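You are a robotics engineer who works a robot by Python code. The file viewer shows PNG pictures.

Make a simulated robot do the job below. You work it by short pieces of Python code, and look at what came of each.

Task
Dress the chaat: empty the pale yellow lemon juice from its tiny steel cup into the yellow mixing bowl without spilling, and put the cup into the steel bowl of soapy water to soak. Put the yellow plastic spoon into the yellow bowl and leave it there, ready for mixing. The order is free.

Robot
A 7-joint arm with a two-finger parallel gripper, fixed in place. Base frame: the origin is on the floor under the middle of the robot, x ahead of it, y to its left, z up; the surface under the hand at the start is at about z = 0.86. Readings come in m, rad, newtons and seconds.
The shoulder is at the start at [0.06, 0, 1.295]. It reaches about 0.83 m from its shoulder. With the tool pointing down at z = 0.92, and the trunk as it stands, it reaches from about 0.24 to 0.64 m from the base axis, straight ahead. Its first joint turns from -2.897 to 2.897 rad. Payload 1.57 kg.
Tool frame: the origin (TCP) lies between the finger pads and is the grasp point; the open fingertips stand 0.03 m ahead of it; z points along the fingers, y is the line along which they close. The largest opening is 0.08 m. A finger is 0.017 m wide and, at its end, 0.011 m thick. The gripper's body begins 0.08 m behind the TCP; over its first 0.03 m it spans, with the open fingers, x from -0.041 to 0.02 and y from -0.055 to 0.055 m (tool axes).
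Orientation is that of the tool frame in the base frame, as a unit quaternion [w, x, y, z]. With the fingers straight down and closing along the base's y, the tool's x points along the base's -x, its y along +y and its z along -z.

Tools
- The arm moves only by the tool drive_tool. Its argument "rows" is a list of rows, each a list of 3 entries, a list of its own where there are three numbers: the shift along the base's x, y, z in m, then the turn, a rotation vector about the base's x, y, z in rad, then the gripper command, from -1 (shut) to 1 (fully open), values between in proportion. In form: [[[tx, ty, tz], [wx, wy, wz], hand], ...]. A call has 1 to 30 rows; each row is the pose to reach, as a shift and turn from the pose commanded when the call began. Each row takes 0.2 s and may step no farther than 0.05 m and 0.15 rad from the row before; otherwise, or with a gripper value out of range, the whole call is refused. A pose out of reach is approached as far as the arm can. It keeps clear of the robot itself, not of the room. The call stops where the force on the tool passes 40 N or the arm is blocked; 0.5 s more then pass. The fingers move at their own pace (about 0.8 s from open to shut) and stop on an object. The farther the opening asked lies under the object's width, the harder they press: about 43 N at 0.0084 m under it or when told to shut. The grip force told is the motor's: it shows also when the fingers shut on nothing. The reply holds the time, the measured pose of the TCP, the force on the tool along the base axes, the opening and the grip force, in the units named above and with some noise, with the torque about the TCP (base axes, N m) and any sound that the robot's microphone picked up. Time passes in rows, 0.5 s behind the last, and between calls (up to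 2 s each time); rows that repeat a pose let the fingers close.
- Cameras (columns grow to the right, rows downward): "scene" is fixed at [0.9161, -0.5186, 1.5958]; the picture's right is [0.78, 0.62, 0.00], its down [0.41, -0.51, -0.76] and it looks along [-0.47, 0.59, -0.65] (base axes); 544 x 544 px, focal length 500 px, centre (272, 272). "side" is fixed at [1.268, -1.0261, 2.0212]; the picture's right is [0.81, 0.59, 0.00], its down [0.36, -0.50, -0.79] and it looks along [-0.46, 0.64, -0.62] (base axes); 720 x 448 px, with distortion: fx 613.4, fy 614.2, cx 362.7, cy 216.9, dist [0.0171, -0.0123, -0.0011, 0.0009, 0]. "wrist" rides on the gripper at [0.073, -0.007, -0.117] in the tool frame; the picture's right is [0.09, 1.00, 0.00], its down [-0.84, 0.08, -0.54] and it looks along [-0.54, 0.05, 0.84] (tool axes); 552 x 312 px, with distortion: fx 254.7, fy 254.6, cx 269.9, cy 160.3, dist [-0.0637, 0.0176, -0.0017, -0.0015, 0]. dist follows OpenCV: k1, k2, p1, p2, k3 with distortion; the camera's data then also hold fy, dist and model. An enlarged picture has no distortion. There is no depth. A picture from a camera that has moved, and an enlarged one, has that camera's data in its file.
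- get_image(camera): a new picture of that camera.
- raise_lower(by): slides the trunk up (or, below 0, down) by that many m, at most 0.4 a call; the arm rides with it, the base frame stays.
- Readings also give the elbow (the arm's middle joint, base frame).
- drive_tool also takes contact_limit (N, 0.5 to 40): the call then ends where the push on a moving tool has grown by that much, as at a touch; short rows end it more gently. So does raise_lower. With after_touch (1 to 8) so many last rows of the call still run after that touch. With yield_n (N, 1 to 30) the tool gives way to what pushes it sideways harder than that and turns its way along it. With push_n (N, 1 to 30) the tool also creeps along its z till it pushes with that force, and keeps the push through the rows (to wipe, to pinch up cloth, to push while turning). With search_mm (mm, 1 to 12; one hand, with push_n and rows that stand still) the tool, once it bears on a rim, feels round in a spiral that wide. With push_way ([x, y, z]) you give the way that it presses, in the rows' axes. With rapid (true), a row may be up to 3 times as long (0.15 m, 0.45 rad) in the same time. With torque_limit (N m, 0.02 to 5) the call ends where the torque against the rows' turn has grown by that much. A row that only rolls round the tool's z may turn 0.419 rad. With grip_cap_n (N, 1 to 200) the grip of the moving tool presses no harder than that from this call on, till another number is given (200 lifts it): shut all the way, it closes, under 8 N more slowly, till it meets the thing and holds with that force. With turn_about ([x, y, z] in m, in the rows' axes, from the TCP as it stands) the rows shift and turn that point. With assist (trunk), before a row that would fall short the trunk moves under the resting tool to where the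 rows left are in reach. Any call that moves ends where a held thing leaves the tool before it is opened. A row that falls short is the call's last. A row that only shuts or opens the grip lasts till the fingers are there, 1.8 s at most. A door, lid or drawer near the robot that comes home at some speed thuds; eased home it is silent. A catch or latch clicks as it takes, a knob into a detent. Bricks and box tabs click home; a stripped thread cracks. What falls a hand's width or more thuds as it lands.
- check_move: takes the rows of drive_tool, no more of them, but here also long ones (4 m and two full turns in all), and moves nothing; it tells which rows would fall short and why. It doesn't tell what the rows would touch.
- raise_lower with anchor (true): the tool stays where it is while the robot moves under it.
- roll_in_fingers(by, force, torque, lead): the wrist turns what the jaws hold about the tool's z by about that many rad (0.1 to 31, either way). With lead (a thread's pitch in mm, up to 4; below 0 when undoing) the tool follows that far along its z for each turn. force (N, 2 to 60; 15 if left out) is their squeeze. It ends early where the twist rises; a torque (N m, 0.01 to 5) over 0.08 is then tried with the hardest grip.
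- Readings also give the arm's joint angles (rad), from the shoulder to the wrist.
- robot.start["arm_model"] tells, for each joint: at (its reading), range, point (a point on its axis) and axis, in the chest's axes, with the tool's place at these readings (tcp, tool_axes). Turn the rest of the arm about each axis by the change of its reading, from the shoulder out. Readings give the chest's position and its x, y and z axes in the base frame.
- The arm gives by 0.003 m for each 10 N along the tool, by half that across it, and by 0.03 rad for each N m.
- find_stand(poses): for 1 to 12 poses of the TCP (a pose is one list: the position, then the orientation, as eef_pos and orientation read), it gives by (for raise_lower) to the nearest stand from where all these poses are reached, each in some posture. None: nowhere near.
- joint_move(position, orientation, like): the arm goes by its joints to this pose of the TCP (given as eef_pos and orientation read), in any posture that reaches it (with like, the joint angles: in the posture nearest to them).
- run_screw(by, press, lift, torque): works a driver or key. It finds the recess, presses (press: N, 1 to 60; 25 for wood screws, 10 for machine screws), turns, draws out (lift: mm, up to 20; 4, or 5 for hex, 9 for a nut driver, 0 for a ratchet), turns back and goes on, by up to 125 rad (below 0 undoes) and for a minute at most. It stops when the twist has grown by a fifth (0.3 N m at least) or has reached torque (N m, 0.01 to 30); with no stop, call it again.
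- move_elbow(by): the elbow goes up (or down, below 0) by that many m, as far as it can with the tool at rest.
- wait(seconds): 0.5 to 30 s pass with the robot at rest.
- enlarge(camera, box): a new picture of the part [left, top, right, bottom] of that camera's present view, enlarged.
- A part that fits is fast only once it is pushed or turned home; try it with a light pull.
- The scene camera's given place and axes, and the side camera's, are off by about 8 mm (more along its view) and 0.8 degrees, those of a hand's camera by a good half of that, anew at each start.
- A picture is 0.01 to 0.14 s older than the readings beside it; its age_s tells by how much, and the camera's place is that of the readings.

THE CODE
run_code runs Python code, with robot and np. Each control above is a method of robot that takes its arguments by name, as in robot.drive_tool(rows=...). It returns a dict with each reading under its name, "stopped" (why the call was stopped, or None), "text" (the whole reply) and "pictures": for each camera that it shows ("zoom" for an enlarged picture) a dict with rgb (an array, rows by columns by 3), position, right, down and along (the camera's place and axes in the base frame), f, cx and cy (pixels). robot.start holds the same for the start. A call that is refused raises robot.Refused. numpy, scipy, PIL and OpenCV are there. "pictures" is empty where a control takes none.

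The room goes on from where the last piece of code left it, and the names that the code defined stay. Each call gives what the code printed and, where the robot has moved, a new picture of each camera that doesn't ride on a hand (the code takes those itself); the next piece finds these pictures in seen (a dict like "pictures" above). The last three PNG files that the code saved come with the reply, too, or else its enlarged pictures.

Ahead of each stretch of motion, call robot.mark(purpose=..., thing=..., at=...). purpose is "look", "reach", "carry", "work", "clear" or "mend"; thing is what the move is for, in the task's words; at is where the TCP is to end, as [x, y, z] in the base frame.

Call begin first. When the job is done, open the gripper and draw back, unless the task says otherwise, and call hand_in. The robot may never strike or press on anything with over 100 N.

Request:
begin()

```text
The code runs in /workdir/runs/start0.
time: 0.0
eef_pos: [0.4945, -0.0191, 1.3201]
orientation: [0.001, -0.001, 1.0, 0.0]
contact_force: [0.7, 0.2, 0.2]
wrist_torque: [-0.03, -0.01, -0.03]
grip_width: 0.0801
gripper_force: 0.0
joint angles: [0.789, 1.939, -1.189, 1.374, -1.253, 1.995, -2.417]
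elbow: [0.2726, -0.1779, 1.4115]
trunk travel left (down, up): [-0.67, 0.32]
chest position: [0.0003, -0.0002, 1.2946]
chest axes: [[1.0, 0.0, 0.0], [0.0, 1.0, 0.0], [0.0, 0.0, 1.0]]
at 0 s; pictures: scene, side
```

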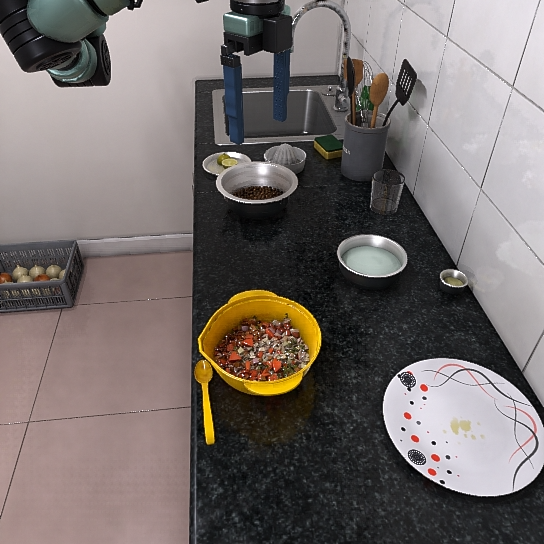

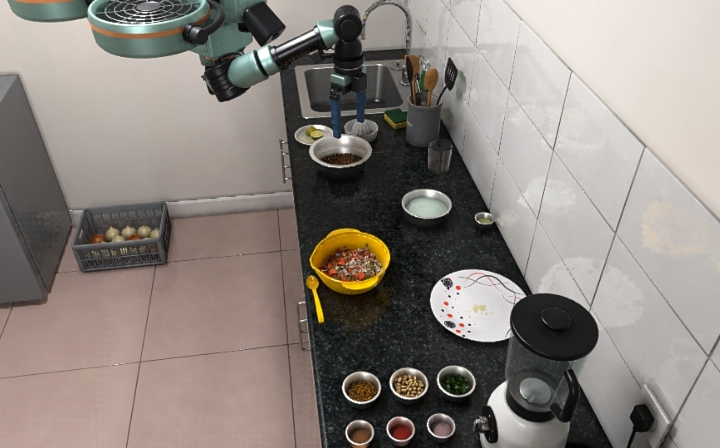

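```python
from PIL import Image
import json
print(robot.start.keys())
for k,v in robot.start.items():
    if k not in ('pictures','text'): print(k,v)
for c,p in robot.start['pictures'].items():
    print(c,{k:v for k,v in p.items() if k!='rgb'})
Z={}
Z['cup_s']=robot.enlarge(camera='scene',box=[410,240,500,330])['pictures']['zoom']
Z['cup_d']=robot.enlarge(camera='side',box=[445,180,525,260])['pictures']['zoom']
print({k:v for k,v in Z['cup_s'].items() if k!='rgb'},Z['cup_s']['rgb'].shape)
```

```text
dict_keys(['stopped', 'text', 'time', 'eef_pos', 'orientation', 'contact_force', 'wrist_torque', 'grip_width', 'gripper_force', 'joint angles', 'elbow', 'trunk travel left (down, up)', 'chest position', 'chest axes', 'pictures', 'arm_model'])
stopped None
time 0.0
eef_pos [0.4945, -0.0191, 1.3201]
orientation [0.001, -0.001, 1.0, 0.0]
contact_force [0.7, 0.2, 0.2]
wrist_torque [-0.03, -0.01, -0.03]
grip_width 0.0801
gripper_force 0.0
joint angles [0.789, 1.939, -1.189, 1.374, -1.253, 1.995, -2.417]
elbow [0.2726, -0.1779, 1.4115]
trunk travel left (down, up) [-0.67, 0.32]
chest position [0.0003, -0.0002, 1.2946]
chest axes [[1.0, 0.0, 0.0], [0.0, 1.0, 0.0], [0.0, 0.0, 1.0]]
arm_model {'at': [0.78959, 1.93836, -1.18892, 1.37323, -1.2535, 1.99509, -2.41711], 'range': [[-2.86234, 2.86234], [-1.15192, 2.16421], [-2.56563, 2.56563], [0.03491, 2.56563], [-2.86234, 2.86234], [-2.00713, 2.00713], [-3.00197, 3.00197]], 'point': [[0.06, 0.0, 0.09], [0.06, 0.0, 0.0], [0.1191, -0.0596, 0.0323], [0.2742, -0.1761, 0.1183], [0.3559, -0.1423, 0.1665], [0.4951, -0.0191, 0.2504], [0.4951, -0.0191, 0.1804]], 'axis': [[0.0, 0.0, -1.0], [-0.71, -0.7042, 0.0], [0.6571, -0.6626, 0.3594], [-0.4995, -0.0257, 0.8659], [0.6826, 0.6039, 0.4116], [-0.6627, 0.7489, 0.0002], [-0.0001, 0.0001, -1.0]], 'slides':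 [False, False, False, False, False, False, False], 'tcp': [0.4951, -0.019, 0.0254], 'tool_axes': [[-1.0, 0.0, 0.0001], [0.0, 1.0, 0.0001], [-0.0001, 0.0001, -1.0]]}
scene {'position': array([ 0.9161, -0.5186,  1.5958]), 'right': array([0.781 , 0.6246, 0.    ]), 'down': array([ 0.4084, -0.5106, -0.7567]), 'along': array([-0.4726,  0.5909, -0.6538]), 'f': 499.7, 'cx': 272.0, 'cy': 272.0, 'age_s': 0.114}
wrist {'position': array([ 0.4233, -0.0257,  1.4389]), 'right': array([-0.0924,  0.9958,  0.001 ]), 'down': array([0.8368, 0.077 , 0.5421]), 'along': array([ 0.5398,  0.0509, -0.8402]), 'f': 254.7, 'cx': 269.9, 'cy': 160.3, 'fy': 254.6, 'dist': array([-0.0637,  0.0176, -0.0017, -0.0015,  0.    ]), 'model': 'radial', 'age_s': 0.124}
side {'position': array([ 1.268 , -1.0261,  2.0212]), 'right': array([0.8081, 0.5891, 0.    ]), 'down': array([ 0.364 , -0.4994, -0.7862]), 'along': array([-0.4631,  0.6353, -0.618 ]), 'f': 613.4, 'cx': 362.7, 'cy': 216.9, 'fy': 614.2, 'dist': array([ 0.0171, -0.0123, -0.0011,  0.0009,  0.    ]), 'model': 'radial', 'age_s': 0.108}
{'position': array([ 0.9161, -0.5186,  1.5958]), 'right': array([0.781 , 0.6246, 0.    ]), 'down': array([ 0.4084, -0.5106, -0.7567]), 'along': array([-0.4726,  0.5909, -0.6538]), 'f': 3020.1, 'cx': -834.1, 'cy': 193.4, 'age_s': 0.114} (544, 544, 3)
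at 0 s; pictures: 002_zoom.png, 003_zoom.png
```

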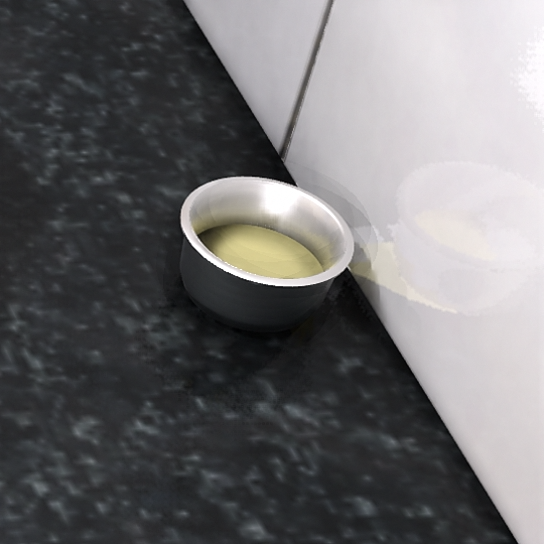

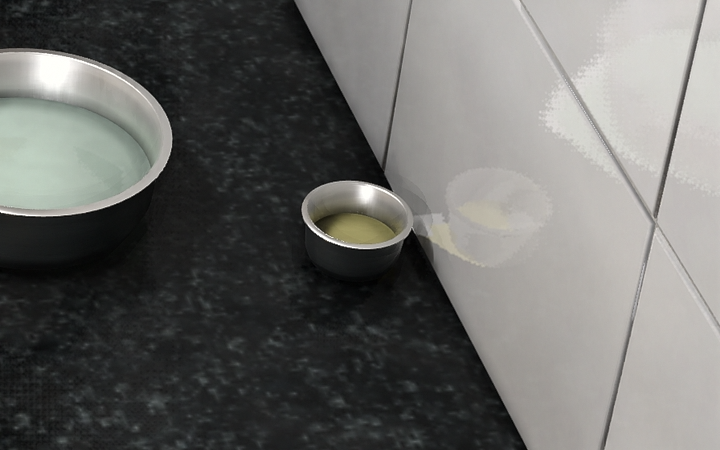

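```python
Z['yb_s']=robot.enlarge(camera='scene',box=[170,280,340,450])['pictures']['zoom']
Z['yb_d']=robot.enlarge(camera='side',box=[280,215,420,335])['pictures']['zoom']
W0=robot.get_image(camera='wrist')['pictures']['wrist']
Image.fromarray(Z['yb_s']['rgb']).save('a.png')
Image.fromarray(Z['yb_d']['rgb']).save('b.png')
Image.fromarray(W0['rgb']).resize((1104,624),Image.LANCZOS).save('c.png')
```

```text
at 0 s; pictures: a.png, b.png, c.png
```

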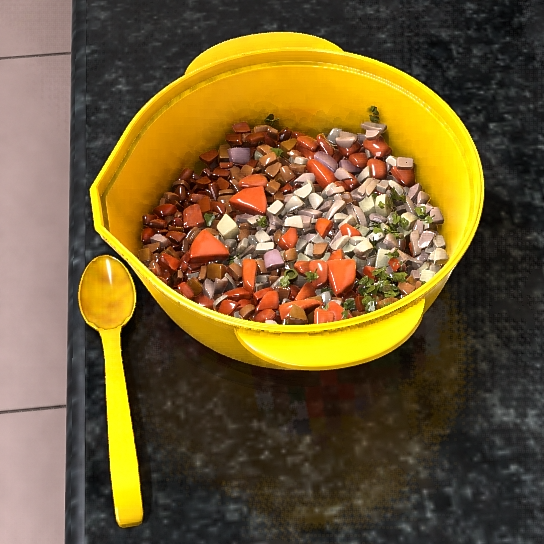

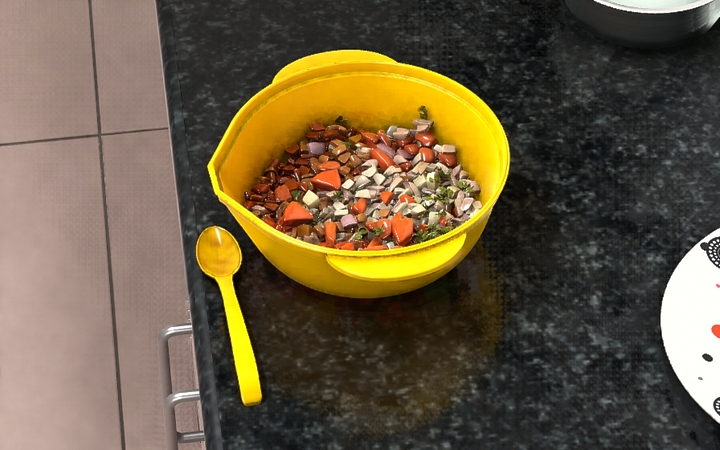

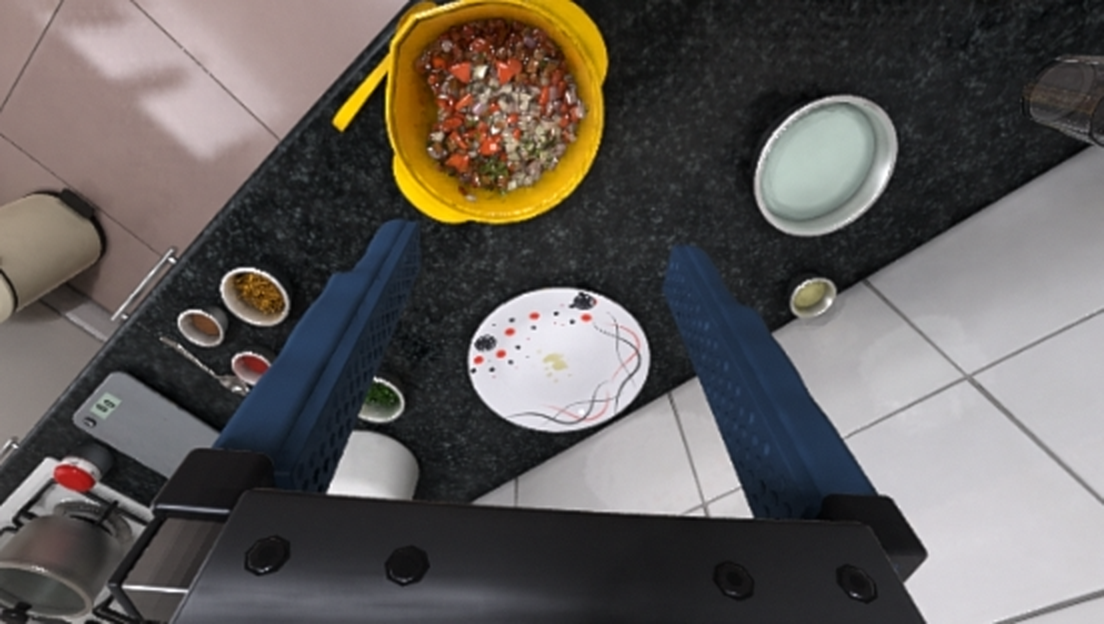

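```python
Z['cup_w']=robot.enlarge(camera='wrist',box=[370,110,450,180])['pictures']['zoom']
Z['sb_w']=robot.enlarge(camera='wrist',box=[350,30,470,130])['pictures']['zoom']
Z['yb_w']=robot.enlarge(camera='wrist',box=[150,0,330,125])['pictures']['zoom']
Z['sb_s']=robot.enlarge(camera='scene',box=[322,215,422,315])['pictures']['zoom']
Z['sb_d']=robot.enlarge(camera='side',box=[385,175,470,240])['pictures']['zoom']
for k in Z: print(k,Z[k]['rgb'].shape,Z[k]['f'],Z[k]['cx'],Z[k]['cy'])
Image.fromarray(Z['cup_w']['rgb']).save('a.png')
Image.fromarray(Z['sb_w']['rgb']).save('b.png')
Image.fromarray(Z['yb_w']['rgb']).save('c.png')
```

```text
cup_s (544, 544, 3) 3020.1 -834.1 193.4
cup_d (450, 720, 3) 3456.6 -328.4 207.4
yb_s (544, 544, 3) 1598.9 326.4 -25.6
yb_d (450, 720, 3) 2303.6 407.6 7.1
cup_w (315, 552, 3) 1107.3 -349.3 224.9
sb_w (315, 552, 3) 758.4 -157.0 405.3
yb_w (315, 552, 3) 617.2 350.5 400.0
sb_s (544, 544, 3) 2718.1 -272.0 310.1
sb_d (450, 720, 3) 4256.6 -89.5 289.9
at 0 s; pictures: a.png, b.png, c.png
```

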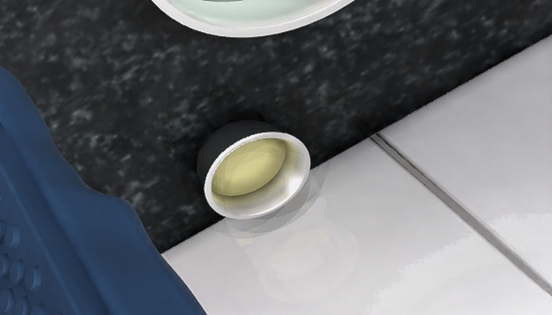

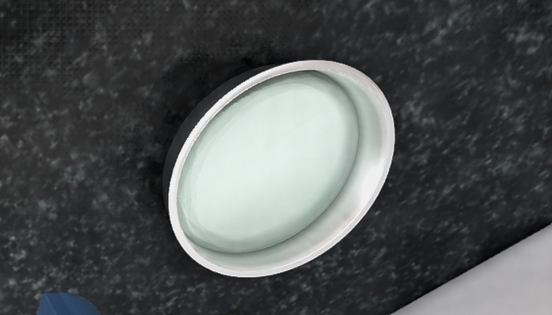

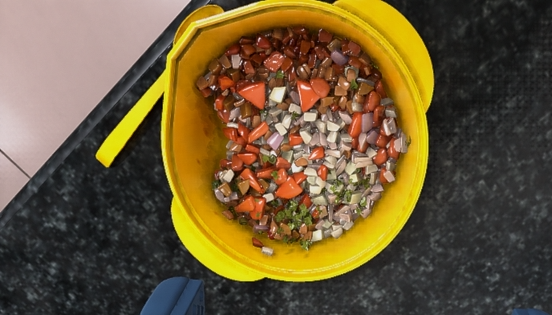

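```python
Image.fromarray(Z['sb_s']['rgb']).save('a.png')
Image.fromarray(Z['sb_d']['rgb']).save('b.png')
```

```text
at 0 s; pictures: a.png, b.png
```

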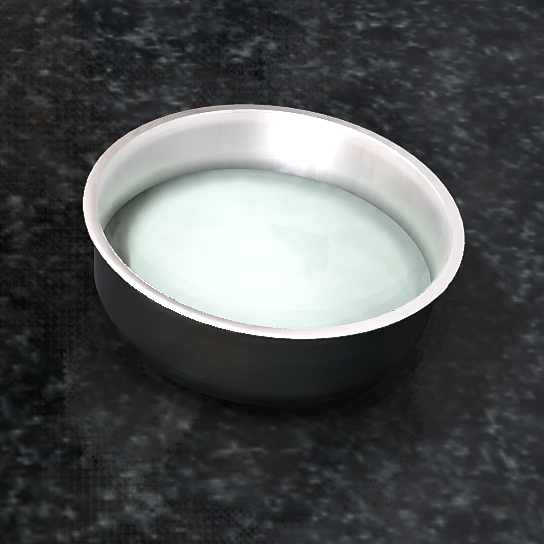

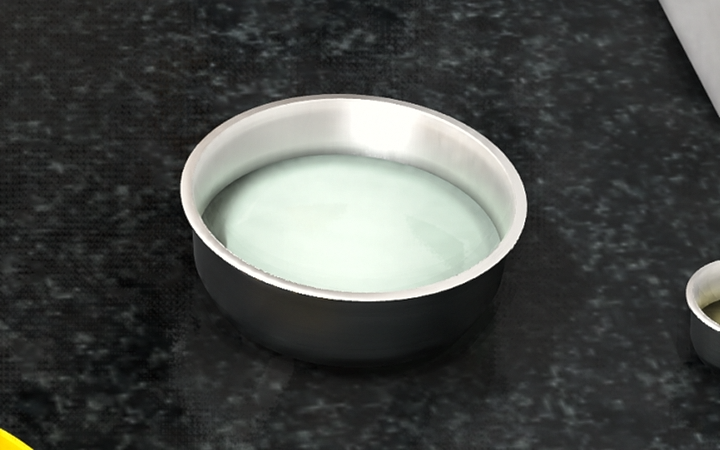

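```python
import cv2
from scipy.optimize import least_squares
from scipy.spatial.transform import Rotation as Rot
np.set_printoptions(precision=4,suppress=True)
def camR(p): return np.array([p['right'],p['down'],p['along']],float)
def ray(p,uv):
    fy=p.get('fy',p['f'])
    if 'dist' in p and p['dist'] is not None:
        K=np.array([[p['f'],0,p['cx']],[0,fy,p['cy']],[0,0,1]])
        xy=cv2.undistortPoints(np.array([[uv]],float),K,np.array(p['dist'],float))[0,0]
    else: xy=np.array([(uv[0]-p['cx'])/p['f'],(uv[1]-p['cy'])/fy])
    d=camR(p).T@np.array([xy[0],xy[1],1]); return np.array(p['position'],float),d/np.linalg.norm(d)
def proj(p,P):
    P=np.atleast_2d(P); c=(P-p['position'])@camR(p).T
    x,y=c[:,0]/c[:,2],c[:,1]/c[:,2]
    if 'dist' in p and p['dist'] is not None:
        k1,k2,p1,p2,k3=p['dist']; r2=x*x+y*y; g=1+k1*r2+k2*r2*r2+k3*r2**3
        x,y=x*g+2*p1*x*y+p2*(r2+2*x*x), y*g+p1*(r2+2*y*y)+2*p2*x*y
    return np.c_[p['cx']+p['f']*x,p['cy']+p.get('fy',p['f'])*y]
def onz(p,uv,z):
    o,d=ray(p,uv); return o+d*(z-o[2])/d[2]
def tri(obs):
    A=np.zeros((3,3));b=np.zeros(3)
    for p,uv in obs:
        o,d=ray(p,uv);M=np.eye(3)-np.outer(d,d);A+=M;b+=M@o
    X=np.linalg.solve(A,b)
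    return X,[round(float(np.linalg.norm(np.cross(X-ray(p,uv)[0],ray(p,uv)[1]))),4) for p,uv in obs]
rim={
'cup':{'cup_s':[(181,217),(195,188),(246,177),(300,189),(340,214),(354,246),(335,277),(286,286),(230,271),(195,245)],
       'cup_d':[(302,209),(316,188),(350,180),(390,190),(413,218),(400,241),(364,249),(322,236)],
       'cup_w':[(204,188),(222,152),(268,132),(297,138),(311,163),(290,202),(243,220),(215,211)]},
'sb':{'sb_s':[(83,205),(120,138),(245,104),(380,135),(464,238),(420,310),(305,339),(160,304)],
      'sb_d':[(180,186),(230,116),(340,94),(460,122),(527,209),(480,275),(362,301),(235,266)],
      'sb_w':[(168,203),(215,111),(314,60),(370,79),(395,137),(340,238),(240,277),(188,256)]},
'yb':{'yb_s':[(150,108),(200,68),(280,48),(400,70),(460,122),(484,190),(450,268),(400,305),(300,332),(200,310),(150,275)],
      'yb_d':[(245,104),(280,79),(350,61),(440,75),(490,111),(510,162),(480,218),(420,247),(350,257),(280,243)],
      'yb_w':[(162,140),(175,200),(230,262),(295,282),(380,245),(420,182),(428,125),(400,55),(340,8)]}}
for name,dd in rim.items():
    for z in (0.86,0.88,0.89,0.90,0.92,0.94,0.96):
        out=[]
        for k,pts in dd.items():
            P=np.array([onz(Z[k],uv,z)[:2] for uv in pts])
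            r=least_squares(lambda q:np.linalg.norm(P-q[:2],axis=1)-q[2],[*P.mean(0),0.05])
            out.append(np.r_[r.x,np.std(r.fun)])
        print(name,z,*out)
print('spoon end',tri([(Z['yb_s'],(130,524)),(Z['yb_d'],(252,404)),(Z['yb_w'],(102,162))]))
print('spoon tip',tri([(Z['yb_s'],(105,255)),(Z['yb_d'],(215,226))]))
print('wall joint',tri([(Z['cup_s'],(283,162)),(Z['cup_d'],(384,172)),(Z['cup_w'],(372,135))]))
```

```text
cup 0.86 [0.7132 0.3832 0.0304 0.0005] [0.702  0.3822 0.0299 0.0003] [0.7271 0.372  0.031  0.0002]
cup 0.88 [0.7188 0.3586 0.0296 0.0005] [0.7117 0.3579 0.0294 0.0003] [0.7166 0.3582 0.0299 0.0001]
cup 0.89 [0.7215 0.3464 0.0292 0.0005] [0.7166 0.3458 0.0291 0.0003] [0.7113 0.3514 0.0294 0.0001]
cup 0.9 [0.7243 0.3341 0.0287 0.0005] [0.7215 0.3336 0.0289 0.0003] [0.7061 0.3445 0.0289 0.0001]
cup 0.92 [0.7298 0.3096 0.0279 0.0005] [0.7312 0.3094 0.0284 0.0003] [0.6956 0.3307 0.0278 0.0001]
cup 0.94 [0.7353 0.2851 0.0271 0.0005] [0.741  0.2851 0.0278 0.0003] [0.6851 0.317  0.0267 0.0001]
cup 0.96 [0.7408 0.2606 0.0263 0.0004] [0.7507 0.2609 0.0273 0.0003] [0.6746 0.3033 0.0257 0.0001]
sb 0.86 [0.5285 0.3419 0.0809 0.0003] [0.5186 0.343  0.0785 0.0006] [0.5594 0.3211 0.0814 0.0015]
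sb 0.88 [0.539  0.3185 0.0787 0.0002] [0.5315 0.3194 0.0772 0.0006] [0.5547 0.3091 0.0786 0.0015]
sb 0.89 [0.5443 0.3068 0.0776 0.0002] [0.538  0.3076 0.0765 0.0006] [0.5523 0.3031 0.0772 0.0014]
sb 0.9 [0.5496 0.2951 0.0765 0.0002] [0.5444 0.2959 0.0758 0.0006] [0.55   0.2971 0.0758 0.0014]
sb 0.92 [0.5601 0.2717 0.0743 0.0002] [0.5573 0.2723 0.0745 0.0006] [0.5453 0.2851 0.073  0.0014]
sb 0.94 [0.5706 0.2483 0.0721 0.0002] [0.5702 0.2487 0.0731 0.0006] [0.5406 0.2731 0.0702 0.0013]
sb 0.96 [0.5812 0.2249 0.0699 0.0002] [0.5832 0.2251 0.0718 0.0006] [0.5359 0.2612 0.0674 0.0012]
yb 0.86 [ 0.489  -0.0129  0.1143  0.0012] [0.4764 0.0024 0.1104 0.001 ] [ 0.5413 -0.065   0.118   0.0021]
yb 0.88 [ 0.5006 -0.0267  0.1111  0.0011] [ 0.4901 -0.0153  0.1085  0.001 ] [ 0.5372 -0.0636  0.1139  0.002 ]
yb 0.89 [ 0.5064 -0.0336  0.1096  0.0011] [ 0.4969 -0.0242  0.1076  0.001 ] [ 0.5352 -0.0629  0.1118  0.002 ]
yb 0.9 [ 0.5122 -0.0404  0.108   0.0011] [ 0.5037 -0.033   0.1066  0.001 ] [ 0.5332 -0.0623  0.1098  0.002 ]
yb 0.92 [ 0.5238 -0.0542  0.1049  0.0011] [ 0.5173 -0.0507  0.1047  0.001 ] [ 0.5291 -0.0609  0.1057  0.0019]
yb 0.94 [ 0.5354 -0.0679  0.1018  0.001 ] [ 0.531  -0.0685  0.1028  0.001 ] [ 0.525  -0.0596  0.1017  0.0018]
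yb 0.96 [ 0.547  -0.0817  0.0987  0.001 ] [ 0.5446 -0.0862  0.1009  0.0009] [ 0.5209 -0.0582  0.0976  0.0017]
spoon end (array([ 0.5654, -0.2393,  0.8524]), [0.004, 0.0035, 0.0013])
spoon tip (array([ 0.458 , -0.1459,  0.8891]), [0.0006, 0.0006])
wall joint (array([0.6964, 0.4328, 0.8534]), [0.0036, 0.0032, 0.0008])
at 0 s; pictures: none, as the robot has not moved
```

```python
Z['f_s']=robot.enlarge(camera='scene',box=[175,0,335,160])['pictures']['zoom']
Z['f_d']=robot.enlarge(camera='side',box=[260,0,440,150])['pictures']['zoom']
Z['b_d']=robot.enlarge(camera='side',box=[0,0,380,200])['pictures']['zoom']
Image.fromarray(Z['f_s']['rgb']).save('a.png')
Image.fromarray(Z['f_d']['rgb']).save('b.png')
Image.fromarray(Z['b_d']['rgb']).save('c.png')
for k in ('f_s','f_d'):
    print(k,proj(Z[k],np.array([[0.4945,-0.0191-0.04,1.2901],[0.4945,-0.0191+0.04,1.2901]])))
print(proj(W0,np.array([[0.4945,-0.0191-0.04,1.2901],[0.4945,-0.0191+0.04,1.2901]]))*2)
print(proj(Z['b_d'],np.array([[0.06,0,1.295],[0,0,1.295],[0.2726,-0.1779,1.4115],[0,0,1.0]])))
```

```text
f_s [[222.7351 480.2894]
 [348.0257 412.8994]]
f_d [[326.326  404.8948]
 [387.9175 363.273 ]]
[[414.2994 246.3502]
 [661.0644 267.065 ]]
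[[426.0575 173.4894]
 [396.876  162.8154]
 [429.0455 181.5688]
 [425.1578 334.4683]]
at 0 s; pictures: a.png, b.png, c.png
```

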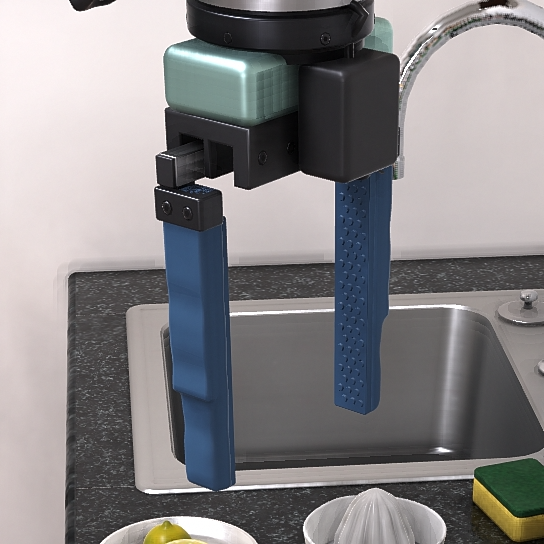

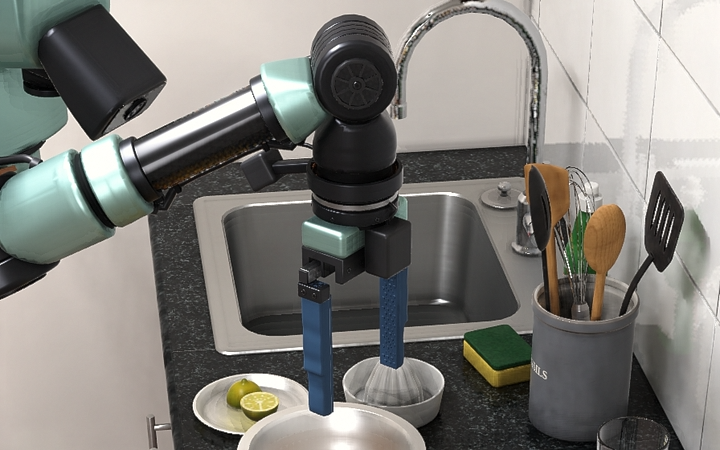

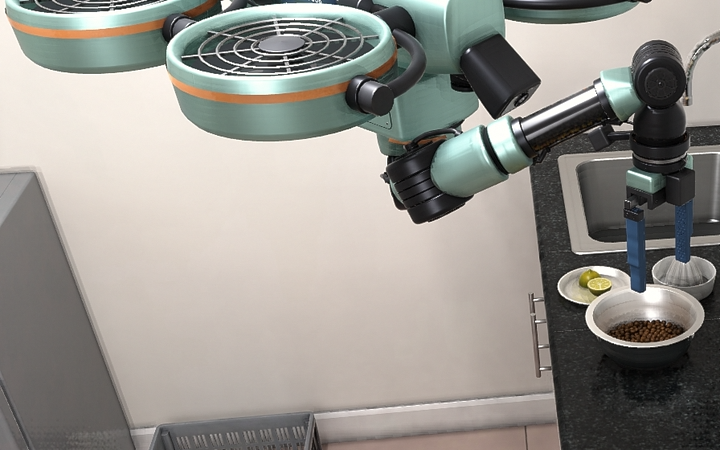

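```python
Z['p_s']=robot.enlarge(camera='scene',box=[375,345,544,514])['pictures']['zoom']
Z['p_d']=robot.enlarge(camera='side',box=[415,258,545,350])['pictures']['zoom']
Z['p_w']=robot.enlarge(camera='wrist',box=[220,135,340,225])['pictures']['zoom']
Image.fromarray(Z['p_s']['rgb']).save('a.png')
Image.fromarray(Z['p_d']['rgb']).save('b.png')
Image.fromarray(Z['p_w']['rgb']).save('c.png')
from scipy import ndimage as ndi
def blobs(im,amin=15):
    im=im.astype(int); m=(im[...,0]>150)&(im[...,0]-im[...,1]>70)&(im[...,0]-im[...,2]>70)&(im[...,1]<140)
    l,n=ndi.label(m); out=[]
    for i in range(1,n+1):
        ys,xs=np.nonzero(l==i)
        if len(xs)>=amin: out.append((round(xs.mean(),1),round(ys.mean(),1),len(xs)))
    return out
for k in ('p_s','p_d','p_w'): print(k,blobs(Z[k]['rgb']))
```

```text
p_s [(np.float64(244.8), np.float64(68.1), 347), (np.float64(314.4), np.float64(101.9), 151), (np.float64(112.1), np.float64(87.8), 72), (np.float64(157.5), np.float64(137.7), 447), (np.float64(339.8), np.float64(133.1), 17), (np.float64(500.4), np.float64(243.1), 471), (np.float64(104.5), np.float64(227.9), 408), (np.float64(128.6), np.float64(301.5), 449), (np.float64(492.3), np.float64(308.4), 211), (np.float64(459.8), np.float64(337.0), 41), (np.float64(194.5), np.float64(362.9), 495), (np.float64(183.2), np.float64(408.5), 472)]
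p_d [(np.float64(344.0), np.float64(78.4), 317), (np.float64(410.1), np.float64(107.3), 141), (np.float64(208.7), np.float64(99.3), 70), (np.float64(252.7), np.float64(144.9), 404), (np.float64(547.3), np.float64(195.9), 62), (np.float64(194.1), np.float64(222.2), 339), (np.float64(212.4), np.float64(281.0), 333), (np.float64(270.2), np.float64(327.7), 336), (np.float64(253.1), np.float64(357.8), 295)]
p_w [(np.float64(336.7), np.float64(54.3), 26), (np.float64(230.3), np.float64(79.6), 153), (np.float64(319.8), np.float64(82.5), 171), (np.float64(187.8), np.float64(107.1), 163), (np.float64(408.4), np.float64(124.2), 51), (np.float64(172.5), np.float64(145.3), 168), (np.float64(133.3), np.float64(155.9), 161), (np.float64(346.7), np.float64(248.7), 15)]
at 0 s; pictures: a.png, b.png, c.png
```

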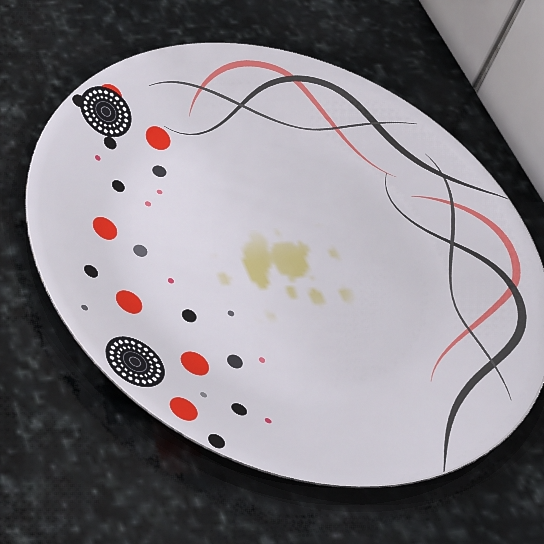

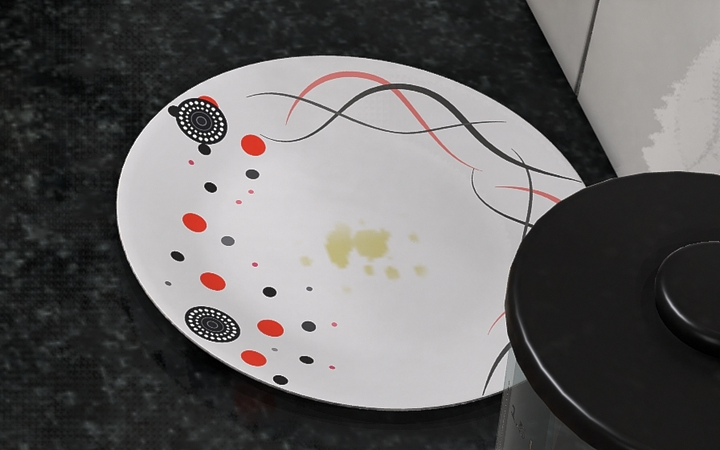

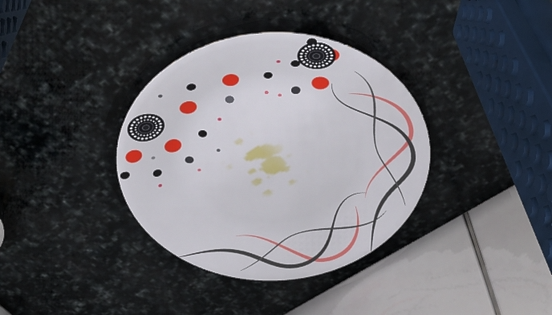

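```python
camof=lambda k:{'s':0,'d':1,'w':2}[k[-1]]
def corr(p,c,kind,Rt=None):
    # c: 3 shifts + 3 turns in the camera's own axes
    q=dict(p); R=camR(p); 
    q['position']=np.array(p['position'])+R.T@c[:3]
    R2=Rot.from_rotvec(c[3:]).as_matrix()@R
    q['right'],q['down'],q['along']=R2; return q
pts={
 'r1':{'p_s':(157.5,137.7),'p_d':(252.7,144.9),'p_w':(319.8,82.5)},
 'r2':{'p_s':(104.5,227.9),'p_d':(194.1,222.2),'p_w':(230.3,79.6)},
 'r3':{'p_s':(128.6,301.5),'p_d':(212.4,281.0),'p_w':(187.8,107.1)},
 'r4':{'p_s':(194.5,362.9),'p_d':(270.2,327.7),'p_w':(172.5,145.3)},
 'r5':{'p_s':(183.2,408.5),'p_d':(253.1,357.8),'p_w':(133.3,155.9)},
 'x1':{'p_s':(375,123),'p_d':(471,124),'p_w':(384,176)},
 'j1':{'cup_s':(283,162),'cup_d':(384,172),'cup_w':(372,135)},
 'j2':{'p_s':(473,90),'p_d':(577,101),'p_w':(465,213)},
 'se':{'yb_s':(130,524),'yb_d':(252,403),'yb_w':(102,162)},
 'on':{'yb_s':(274,258),'yb_d':(349,220)},
 'wh':{'yb_s':(227,225),'yb_d':(311,198),'yb_w':(278,94)},
 'pu':{'yb_s':(240,155),'yb_d':(316,148),'yb_w':(339,58)},
 'lime':{'f_s':(167,521),'f_d':(244,379)},
 'juicer':{'f_s':(375,489),'f_d':(393,357)},
}
del pts['juicer']
known=[('f_s',(351,410),[0.4945,0.0209,1.2901]),('f_s',(218,479.5),[0.4945,-0.0591,1.2901]),
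       ('f_d',(389,367),[0.4945,0.0209,1.2901]),('f_d',(324,409.5),[0.4945,-0.0591,1.2901])]
names=list(pts); X0=[tri([(Z[k],uv) for k,uv in pts[n].items()])[0] for n in names]
rim0={'cup':[0.714,0.348,0.893,0.029],'sb':[0.549,0.295,0.9,0.076],'yb':[0.527,-0.06,0.93,0.103]}
def res(x):
    C=x[:18].reshape(3,6); X=x[18:18+3*len(names)].reshape(-1,3); Rm=x[18+3*len(names):].reshape(-1,4)
    cz={k:corr(Z[k],C[camof(k)],0) for k in Z}
    r=[]
    for i,s in enumerate((1,1,0.55)):
        r+=list(C[i,:3]/(s*np.array([0.004,0.004,0.007])))+list(C[i,3:]/(s*0.008))
    for n,Xi in zip(names,X):
        for k,uv in pts[n].items(): r+=list((proj(cz[k],Xi)[0]-uv)/(0.7 if n[0]=='r' else 2))
    for k,uv,P in known: r+=list((proj(cz[k],np.array(P))[0]-uv)/3)
    for k,uv,P in [('w',(208.5,122.5),[0.4945,-0.0591,1.2901]),('w',(334,135),[0.4945,0.0209,1.2901])]:
        r+=list((proj(corr(W0,C[2],0),np.array(P))[0]-uv)/3)
    for (n,dd),q in zip(rim.items(),Rm):
        for k,p in dd.items():
            P=np.array([onz(cz[k],uv,q[2])[:2] for uv in p])
            r+=list((np.linalg.norm(P-q[:2],axis=1)-q[3])/{'cup':0.0006,'sb':0.001,'yb':0.003}[n])
    for n in('j1','j2'): r.append((X[names.index(n),2]-0.86)/0.005)
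    return np.array(r)
x0=np.r_[np.zeros(18),np.ravel(X0),np.ravel(list(rim0.values()))]
s=least_squares(res,x0,loss='soft_l1',x_scale=0.01)
C=s.x[:18].reshape(3,6); print(C, s.cost, len(s.fun))
cov=np.linalg.inv(s.jac.T@s.jac); sd=np.sqrt(np.diag(cov))
for i,n in enumerate(names): print(n,s.x[18+3*i:21+3*i],sd[18+3*i:21+3*i])
o=18+3*len(names)
for i,n in enumerate(rim): print(n,s.x[o+4*i:o+4*i+4],sd[o+4*i:o+4*i+4])
```

```text
[[-0.0022  0.002   0.015  -0.0076 -0.0029 -0.0006]
 [-0.0002 -0.0013  0.0013 -0.0011 -0.001   0.0019]
 [-0.0009 -0.0003 -0.002   0.0056 -0.0012  0.0038]] 31.534500167850396 186
r1 [0.7846 0.0705 0.8661] [0.0024 0.0024 0.0025]
r2 [0.7881 0.001  0.8666] [0.0024 0.0023 0.0025]
r3 [ 0.8169 -0.03    0.8668] [0.0025 0.0024 0.0025]
r4 [ 0.8563 -0.0398  0.8661] [0.0026 0.0025 0.0026]
r5 [ 0.8625 -0.0706  0.8757] [0.0027 0.0024 0.0026]
x1 [0.8737 0.1493 0.8707] [0.0029 0.0071 0.0069]
j1 [0.6948 0.4306 0.86  ] [0.0026 0.0039 0.003 ]
j2 [0.9089 0.2162 0.8591] [0.0029 0.0034 0.0032]
se [ 0.5661 -0.2369  0.8612] [0.0024 0.0023 0.003 ]
on [ 0.5287 -0.0802  0.8889] [0.0066 0.0077 0.0109]
wh [ 0.4929 -0.0786  0.8893] [0.0021 0.0021 0.0028]
pu [ 0.4624 -0.0324  0.8882] [0.0022 0.0022 0.0029]
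lime [-0.0516  0.4668  0.8888] [0.03   0.0321 0.0235]
cup [0.7141 0.3542 0.8884 0.0294] [0.0024 0.0032 0.0026 0.0002]
sb [0.5484 0.2914 0.909  0.0753] [0.0022 0.0029 0.0025 0.0004]
yb [ 0.5281 -0.0602  0.9374  0.1025] [0.0021 0.0021 0.0024 0.0008]
at 0 s; pictures: none, as the robot has not moved
```

```python
AM=robot.start['arm_model']
q0=np.array(AM['at']); QR=np.array(AM['range']); AP=np.array(AM['point']); AX=np.array(AM['axis']); AX/=np.linalg.norm(AX,axis=1)[:,None]
T0=np.array(AM['tcp']); R0=np.array(AM['tool_axes']).T
def fk(q,chest=1.2946):
    R=np.eye(3); t=np.zeros(3); P=[];A=[]
    for i in range(7):
        P.append(R@AP[i]+t); A.append(R@AX[i])
        Ri=Rot.from_rotvec(AX[i]*(q[i]-q0[i])).as_matrix()
        t=t+R@(AP[i]-Ri@AP[i]); R=R@Ri
    c=np.array([0,0,chest])
    return R@T0+t+c,R@R0,np.array(P)+c,np.array(A)
def handR(psi,th):
    psi,th=np.radians([psi,th]); f=np.array([np.cos(psi),np.sin(psi),0]); u=np.array([0,0,1.])
    z=f*np.sin(th)-u*np.cos(th); x=f*np.cos(th)+u*np.sin(th); return np.c_[x,np.cross(z,x),z]
def quat(R):
    q=Rot.from_matrix(R).as_quat(); return [float(q[3]),float(q[0]),float(q[1]),float(q[2])]
def Rq(o): return Rot.from_quat([o[1],o[2],o[3],o[0]]).as_matrix()
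def ikstep(q,p,R,chest,n=30,k=0.02):
    q=q.copy()
    for _ in range(n):
        t,Rc,P,A=fk(q,chest)
        J=np.r_[np.cross(A,t-P).T,A.T*0.3]; e=np.r_[p-t,0.3*Rot.from_matrix(R@Rc.T).as_rotvec()]
        Ji=J.T@np.linalg.inv(J@J.T+1e-5*np.eye(6)); mid=QR.mean(1); hw=(QR[:,1]-QR[:,0])/2
        g=-((q-mid)/hw)**5*k
        dq=Ji@e+(np.eye(7)-Ji@J)@g
        q=np.clip(q+np.clip(dq,-0.2,0.2),QR[:,0],QR[:,1])
    return q,np.linalg.norm(e)
CUP=np.array([0.7141,0.3535,0.889]); SB=np.array([0.5484,0.2914,0.909]); YB=np.array([0.5281,-0.0602,0.9374])
TH=52; Rg=handR(45,TH); pg=CUP-0.012*Rg[:,2]
print(pg,quat(Rg))
def rotabout(az,deg):
    a=np.radians(az); return Rot.from_rotvec(np.radians(deg)*np.array([-np.sin(a),np.cos(a),0])).as_matrix()
Rp0=handR(75,TH); Rp1=rotabout(90,115)@Rp0
poses=[list(pg)+quat(Rg),[0.52,-0.09,0.99]+quat(Rp0),[0.52,-0.05,0.99]+quat(Rp1),[0.54,0.28,0.9]+quat(handR(45,TH)),[0.53,-0.2,0.89]+quat(handR(-45,0))]
print(robot.find_stand(poses=[[float(v) for v in p] for p in poses]))
p0=np.array(robot.start['eef_pos']); Rs=Rq(robot.start['orientation'])
rv=Rot.from_matrix(Rg@Rs.T).as_rotvec(); print(rv)
print(robot.check_move(rows=[[list(map(float,pg-0.08*Rg[:,2]-p0+[0,0,0.15])),list(map(float,rv)),1],[list(map(float,pg-p0+[0,0,0.15])),list(map(float,rv)),1]]))
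```

```text
[0.7074 0.3468 0.8964] [-0.1677573751030647, 0.8303774233188022, 0.3439535906270726, 0.4050021301619295]
{'stopped': None, 'text': 'by: -0.2', 'by': -0.2, 'pictures': {}}
[ 1.0544  0.438  -2.1581]
{'stopped': None, 'text': 'every row is in reach', 'every row is in reach': '', 'pictures': {}}
at 0 s; pictures: scene, side
```

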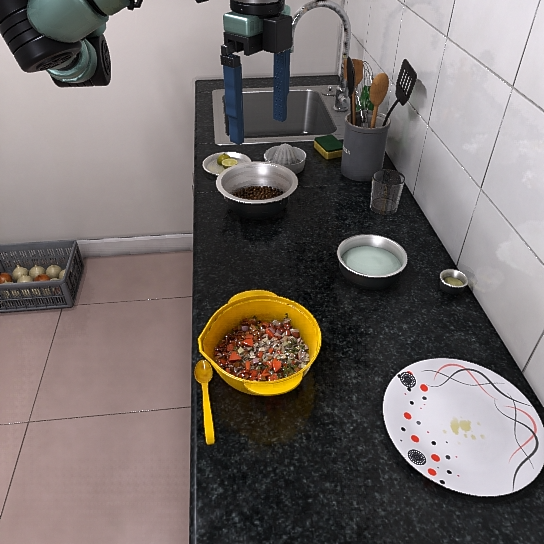

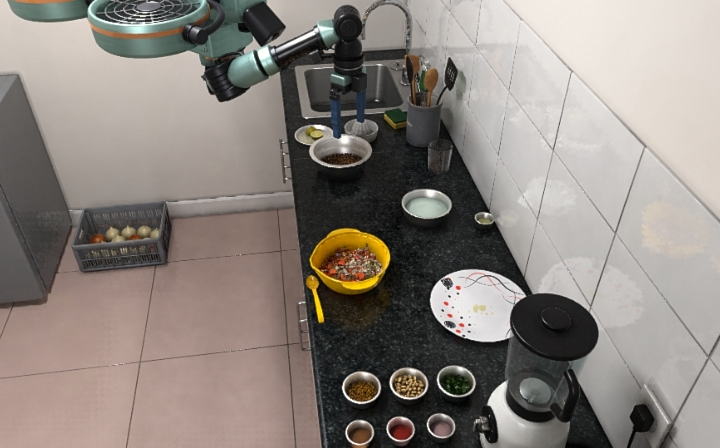

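```python
def slerp(Ra,Rb,s): return Rot.from_rotvec(s*Rot.from_matrix(Rb@Ra.T).as_rotvec()).as_matrix()@Ra
def simulate(keys,q,chest,verbose=True):
    p,R,_,_=fk(q,chest)
    for name,(pk,Rk) in keys:
        mx=0;ez=9
        for s in np.linspace(0,1,21)[1:]:
            q,e=ikstep(q,p+(pk-p)*s,slerp(R,Rk,s),chest,n=5); mx=max(mx,e); ez=min(ez,fk(q,chest)[2][3][2])
        p,R=pk,Rk; P=fk(q,chest)[2]
        if verbose: print(name,np.round(q,2),'err',round(mx,4),'elbow',P[3].round(2),'wrist',P[5].round(2))
    return q
def tcp_for(c,R): return np.array(c)-0.012*R[:,2]
for DZ,psi,az in ((0.18,75,90),(0.18,45,65),(0.18,60,80)):
    Rp0=handR(psi,TH); Rp1=rotabout(az,115)@Rp0; Rpm=rotabout(az,60)@Rp0
    keys=[('pre',(pg-0.09*Rg[:,2],Rg)),('g',(pg,Rg)),('lift',(pg+[-0.04,-0.04,0.09],Rg)),('p0',(tcp_for([0.52,-0.09,0.995],Rp0),Rp0)),('pm',(tcp_for([0.52,-0.08,0.99],Rpm),Rpm)),('p1',(tcp_for([0.525,-0.06,0.995],Rp1),Rp1)),
      ('pm',(tcp_for([0.52,-0.04,1.0],Rpm),Rpm)),('sb0',(tcp_for([0.545,0.285,0.98],Rg),Rg)),('sb1',(tcp_for([0.545,0.285,0.892],Rg),Rg)),('up',(np.array([0.5,0.2,1.02]),Rg)),('sp0',(np.array([0.53,-0.2,1.0]),handR(-45,0))),('sp1',(np.array([0.53,-0.2,0.89]),handR(-45,0)))]
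    simulate(keys,q0,1.2946-DZ)
    rows=[[list(map(float,p-p0+[0,0,DZ])),list(map(float,Rot.from_matrix(R@Rs.T).as_rotvec())),1] for _,(p,R) in keys]
    try: print(robot.check_move(rows=rows[:7])['text'])
    except robot.Refused as e: print(e)
    try: print(robot.check_move(rows=rows)['text'])
    except robot.Refused as e: print(e)
```

```text
pre [ 0.34  1.57 -1.65  1.37 -1.89  0.63  0.43] err 0.0 elbow [ 0.35 -0.07  1.11] wrist [0.53 0.17 1.09]
g [ 0.02  1.41 -1.56  0.84 -1.75  0.57  0.07] err 0.0 elbow [0.36 0.02 1.07] wrist [0.58 0.22 1.03]
lift [ 0.29  1.56 -1.52  1.29 -1.86  0.74  0.33] err 0.0 elbow [ 0.36 -0.06  1.11] wrist [0.54 0.18 1.12]
p0 [ 1.24  1.35 -1.22  1.43 -1.02  1.49 -1.11] err 0.0 elbow [ 0.18 -0.27  1.06] wrist [ 0.47 -0.27  1.14]
pm [ 1.03  1.86 -1.49  1.77 -1.52  1.55 -0.66] err 0.0 elbow [ 0.23 -0.23  1.2 ] wrist [ 0.47 -0.04  1.22]
p1 [ 0.39  1.99 -2.04  1.69 -1.86  2.01 -0.42] err 0.0 elbow [ 0.33 -0.08  1.22] wrist [0.48 0.15 1.1 ]
pm [ 0.93  1.86 -1.45  1.77 -1.52  1.61 -0.57] err 0.0 elbow [ 0.26 -0.21  1.2 ] wrist [ 0.47 -0.    1.23]
sb0 [ 0.56  1.44 -1.45  1.96 -2.2   1.    0.72] err 0.0 elbow [ 0.33 -0.13  1.08] wrist [0.41 0.15 1.13]
sb1 [ 0.58  1.27 -1.6   1.93 -2.42  0.9   0.74] err 0.0 elbow [ 0.32 -0.13  1.02] wrist [0.41 0.15 1.04]
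up [ 0.84  1.47 -1.37  2.2  -2.05  1.03  0.65] err 0.0 elbow [ 0.28 -0.2   1.09] wrist [0.37 0.07 1.16]
sp0 [ 1.04  1.74 -1.44  1.25 -1.45  1.75  1.02] err 0.0 elbow [ 0.24 -0.24  1.17] wrist [ 0.53 -0.2   1.22]
sp1 [ 1.06  1.61 -1.62  1.32 -1.52  1.53  1.04] err 0.0 elbow [ 0.23 -0.25  1.13] wrist [ 0.53 -0.2   1.11]
every row is in reach
would fall short: row 11, 12 (row 11: joint 6, 7 at its end (1 is at the shoulder); short by 0.173 m and 1.99 rad; another posture of the arm reaches the last pose; with assist the robot looks for a place from which the rows are in reach)
pre [ 0.34  1.57 -1.65  1.37 -1.89  0.63  0.43] err 0.0 elbow [ 0.35 -0.07  1.11] wrist [0.53 0.17 1.09]
g [ 0.02  1.41 -1.56  0.84 -1.75  0.57  0.07] err 0.0 elbow [0.36 0.02 1.07] wrist [0.58 0.22 1.03]
lift [ 0.29  1.56 -1.52  1.29 -1.86  0.74  0.33] err 0.0 elbow [ 0.36 -0.06  1.11] wrist [0.54 0.18 1.12]
p0 [ 1.51  1.37 -1.34  1.91 -1.3   1.03 -0.49] err 0.0 elbow [ 0.11 -0.29  1.06] wrist [ 0.39 -0.22  1.14]
pm [ 0.95  1.91 -1.55  1.75 -1.54  1.6  -0.14] err 0.0 elbow [ 0.25 -0.21  1.22] wrist [ 0.48 -0.02  1.21]
p1 [ 0.16  1.98 -2.3   1.27 -1.55  2.01 -0.3 ] err 0.0114 elbow [ 0.34 -0.02  1.22] wrist [0.55 0.15 1.09]
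pm [ 0.86  1.98 -1.57  1.74 -1.48  1.59 -0.06] err 0.0005 elbow [ 0.26 -0.19  1.23] wrist [0.48 0.02 1.22]
sb0 [ 0.56  1.49 -1.48  1.96 -2.19  0.96  0.76] err 0.0 elbow [ 0.33 -0.13  1.09] wrist [0.41 0.15 1.13]
sb1 [ 0.58  1.3  -1.62  1.93 -2.42  0.88  0.76] err 0.0 elbow [ 0.32 -0.13  1.03] wrist [0.41 0.15 1.04]
up [ 0.85  1.49 -1.38  2.2  -2.04  1.01  0.66] err 0.0 elbow [ 0.28 -0.2   1.1 ] wrist [0.37 0.07 1.16]
sp0 [ 1.04  1.75 -1.45  1.25 -1.44  1.74  1.02] err 0.0 elbow [ 0.24 -0.24  1.17] wrist [ 0.53 -0.2   1.22]
sp1 [ 1.06  1.62 -1.63  1.32 -1.51  1.53  1.04] err 0.0 elbow [ 0.23 -0.25  1.13] wrist [ 0.53 -0.2   1.11]
every row is in reach
would fall short: row 11, 12 (row 11: joint 6, 7 at its end (1 is at the shoulder); short by 0.173 m and 1.99 rad; another posture of the arm reaches the last pose; with assist the robot looks for a place from which the rows are in reach)
pre [ 0.34  1.57 -1.65  1.37 -1.89  0.63  0.43] err 0.0 elbow [ 0.35 -0.07  1.11] wrist [0.53 0.17 1.09]
g [ 0.02  1.41 -1.56  0.84 -1.75  0.57  0.07] err 0.0 elbow [0.36 0.02 1.07] wrist [0.58 0.22 1.03]
lift [ 0.29  1.56 -1.52  1.29 -1.86  0.74  0.33] err 0.0 elbow [ 0.36 -0.06  1.11] wrist [0.54 0.18 1.12]
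p0 [ 1.39  1.33 -1.26  1.68 -1.13  1.26 -0.83] err 0.0 elbow [ 0.14 -0.28  1.05] wrist [ 0.43 -0.25  1.14]
pm [ 1.02  1.88 -1.5   1.81 -1.57  1.54 -0.39] err 0.0 elbow [ 0.23 -0.23  1.21] wrist [ 0.46 -0.03  1.21]
p1 [ 0.32  1.99 -2.11  1.58 -1.77  2.01 -0.31] err 0.0049 elbow [ 0.33 -0.06  1.22] wrist [0.5  0.15 1.09]
pm [ 0.92  1.89 -1.48  1.81 -1.56  1.59 -0.3 ] err 0.0 elbow [ 0.26 -0.21  1.21] wrist [0.46 0.01 1.22]
sb0 [ 0.56  1.45 -1.45  1.96 -2.2   0.99  0.73] err 0.0 elbow [ 0.33 -0.13  1.08] wrist [0.41 0.15 1.13]
sb1 [ 0.58  1.27 -1.61  1.93 -2.42  0.89  0.74] err 0.0 elbow [ 0.32 -0.13  1.03] wrist [0.41 0.15 1.04]
up [ 0.84  1.47 -1.37  2.2  -2.04  1.03  0.65] err 0.0 elbow [ 0.28 -0.2   1.09] wrist [0.37 0.07 1.16]
sp0 [ 1.04  1.74 -1.44  1.25 -1.45  1.75  1.02] err 0.0 elbow [ 0.24 -0.24  1.17] wrist [ 0.53 -0.2   1.22]
sp1 [ 1.06  1.61 -1.62  1.32 -1.52  1.53  1.04] err 0.0 elbow [ 0.23 -0.25  1.13] wrist [ 0.53 -0.2   1.11]
every row is in reach
would fall short: row 11, 12 (row 11: joint 6, 7 at its end (1 is at the shoulder); short by 0.173 m and 1.99 rad; another posture of the arm reaches the last pose; with assist the robot looks for a place from which the rows are in reach)
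at 0 s; pictures: scene, side
```

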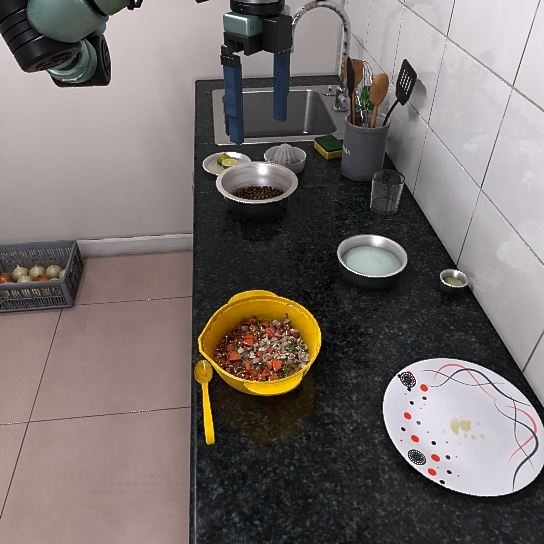

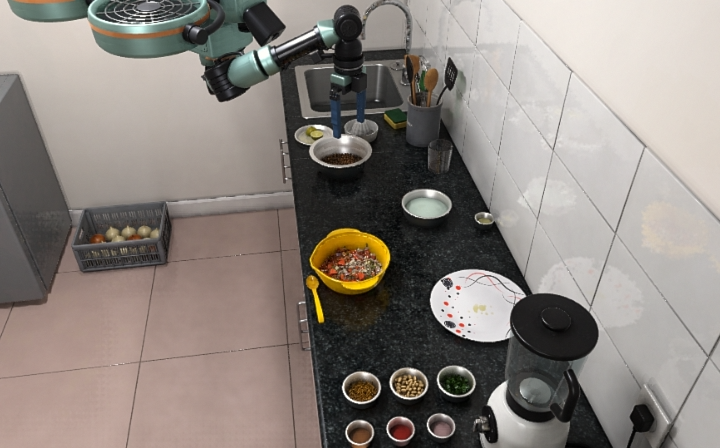

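```python
class S: pass
st=S(); st.p=p0.copy(); st.R=handR(180,0); st.g=1.0
def show(r):
    print('stopped',r['stopped'],'t',r.get('time'),'pos',r['eef_pos'],'q',r['orientation'],'F',r['contact_force'],'T',r['wrist_torque'],'w',r['grip_width'],r['gripper_force'])
    print('  joints',r['joint angles'],'elbow',r['elbow'],'chest',r['chest position'])
    print('  err mm',(np.array(r['eef_pos'])-st.p)*1000,'deg',np.degrees(Rot.from_matrix(Rq(r['orientation'])@st.R.T).as_rotvec()))
    for l in r['text'].split('\n'):
        if any(w in l for w in('sound','short','heard','stop','left the')): print('  !',l)
def mkrows(poses):
    rows=[]; pp,Rp=st.p,st.R; ms=0;mr=0
    for p,R,g in poses:
        ms=max(ms,np.linalg.norm(p-pp)); mr=max(mr,Rot.from_matrix(R@Rp.T).magnitude()); pp,Rp=p,R
        rows.append([[float(v) for v in p-st.p],[float(v) for v in Rot.from_matrix(R@st.R.T).as_rotvec()],float(g)])
    print('rows',len(rows),'max step',round(ms,4),'max turn',round(mr,3))
    return rows
def go(poses,**kw):
    r=robot.drive_tool(rows=mkrows(poses),**kw); st.last=r
    if r['stopped'] is None: st.p,st.R,st.g=poses[-1][0].copy(),poses[-1][1].copy(),poses[-1][2]
    else: st.p,st.R=np.array(r['eef_pos']),Rq(r['orientation'])
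    show(r); return r
def ease(n,a=0.25,b=None):
    b=a if b is None else b
    t=(np.arange(n*20)+0.5)/(n*20); v=np.ones_like(t)
    if a>0: v=np.minimum(v,np.where(t<a,0.5-0.5*np.cos(np.pi*t/a),1))
    if b>0: v=np.minimum(v,np.where(t>1-b,0.5-0.5*np.cos(np.pi*(1-t)/b),1))
    c=np.cumsum(v); return c[19::20]/c[-1]
def bez(P,s):
    P=[np.array(p,float) for p in P]
    while len(P)>1: P=[a+(b-a)*s for a,b in zip(P[:-1],P[1:])]
    return P[0]
pre=pg+np.array([-0.042,-0.042,0.062])
robot.mark(purpose='reach',thing='tiny steel cup of lemon juice',at=[float(v) for v in pg])
r=robot.raise_lower(by=-0.18); st.p=st.p+[0,0,-0.18]; show(r)
poses=[(bez([st.p,[0.54,0.12,1.13],pre+[-0.04,-0.05,0.07],pre],s),handR(180-135*s,TH*s),1) for s in ease(23,0.2)]
chk=robot.check_move(rows=mkrows(poses))['text']; print(chk)
if chk=='every row is in reach':
    go(poses)
    W1=robot.get_image(camera='wrist')['pictures']['wrist']
    Image.fromarray(W1['rgb']).resize((1104,624),Image.LANCZOS).save('c.png')
    print(proj(corr(W1,C[2],0),CUP))
```

```text
stopped None t 2.9 pos [0.4947, -0.0188, 1.1406] q [0.001, -0.001, 1.0, 0.0] F [-0.3, -0.4, 0.2] T [0.05, 0.0, 0.0] w 0.0801 0.0
  joints [0.791, 1.936, -1.189, 1.375, -1.255, 1.995, -2.417] elbow [0.2733, -0.1764, 1.2372] chest [-0.0006, -0.0003, 1.1161]
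  err mm [0.2 0.3 0.5] deg [-0.     -0.1146  0.1146]
rows 23 max step 0.0249 max turn 0.137
every row is in reach
rows 23 max step 0.0249 max turn 0.137
stopped None t 7.8 pos [0.6665, 0.3061, 0.9582] q [-0.168, 0.831, 0.345, 0.404] F [0.3, -0.1, 0.2] T [0.02, -0.03, -0.02] w 0.0801 0.1
  joints [0.272, 1.688, -1.794, 1.299, -1.733, 0.518, 0.426] elbow [0.3563, -0.0515, 1.1477] chest [-0.0006, 0.001, 1.118]
  err mm [ 1.0865  1.2865 -0.1879] deg [-0.0769  0.1136  0.1055]
[[268.6764 112.6655]]
at 8 s; pictures: scene, side, c.png
```

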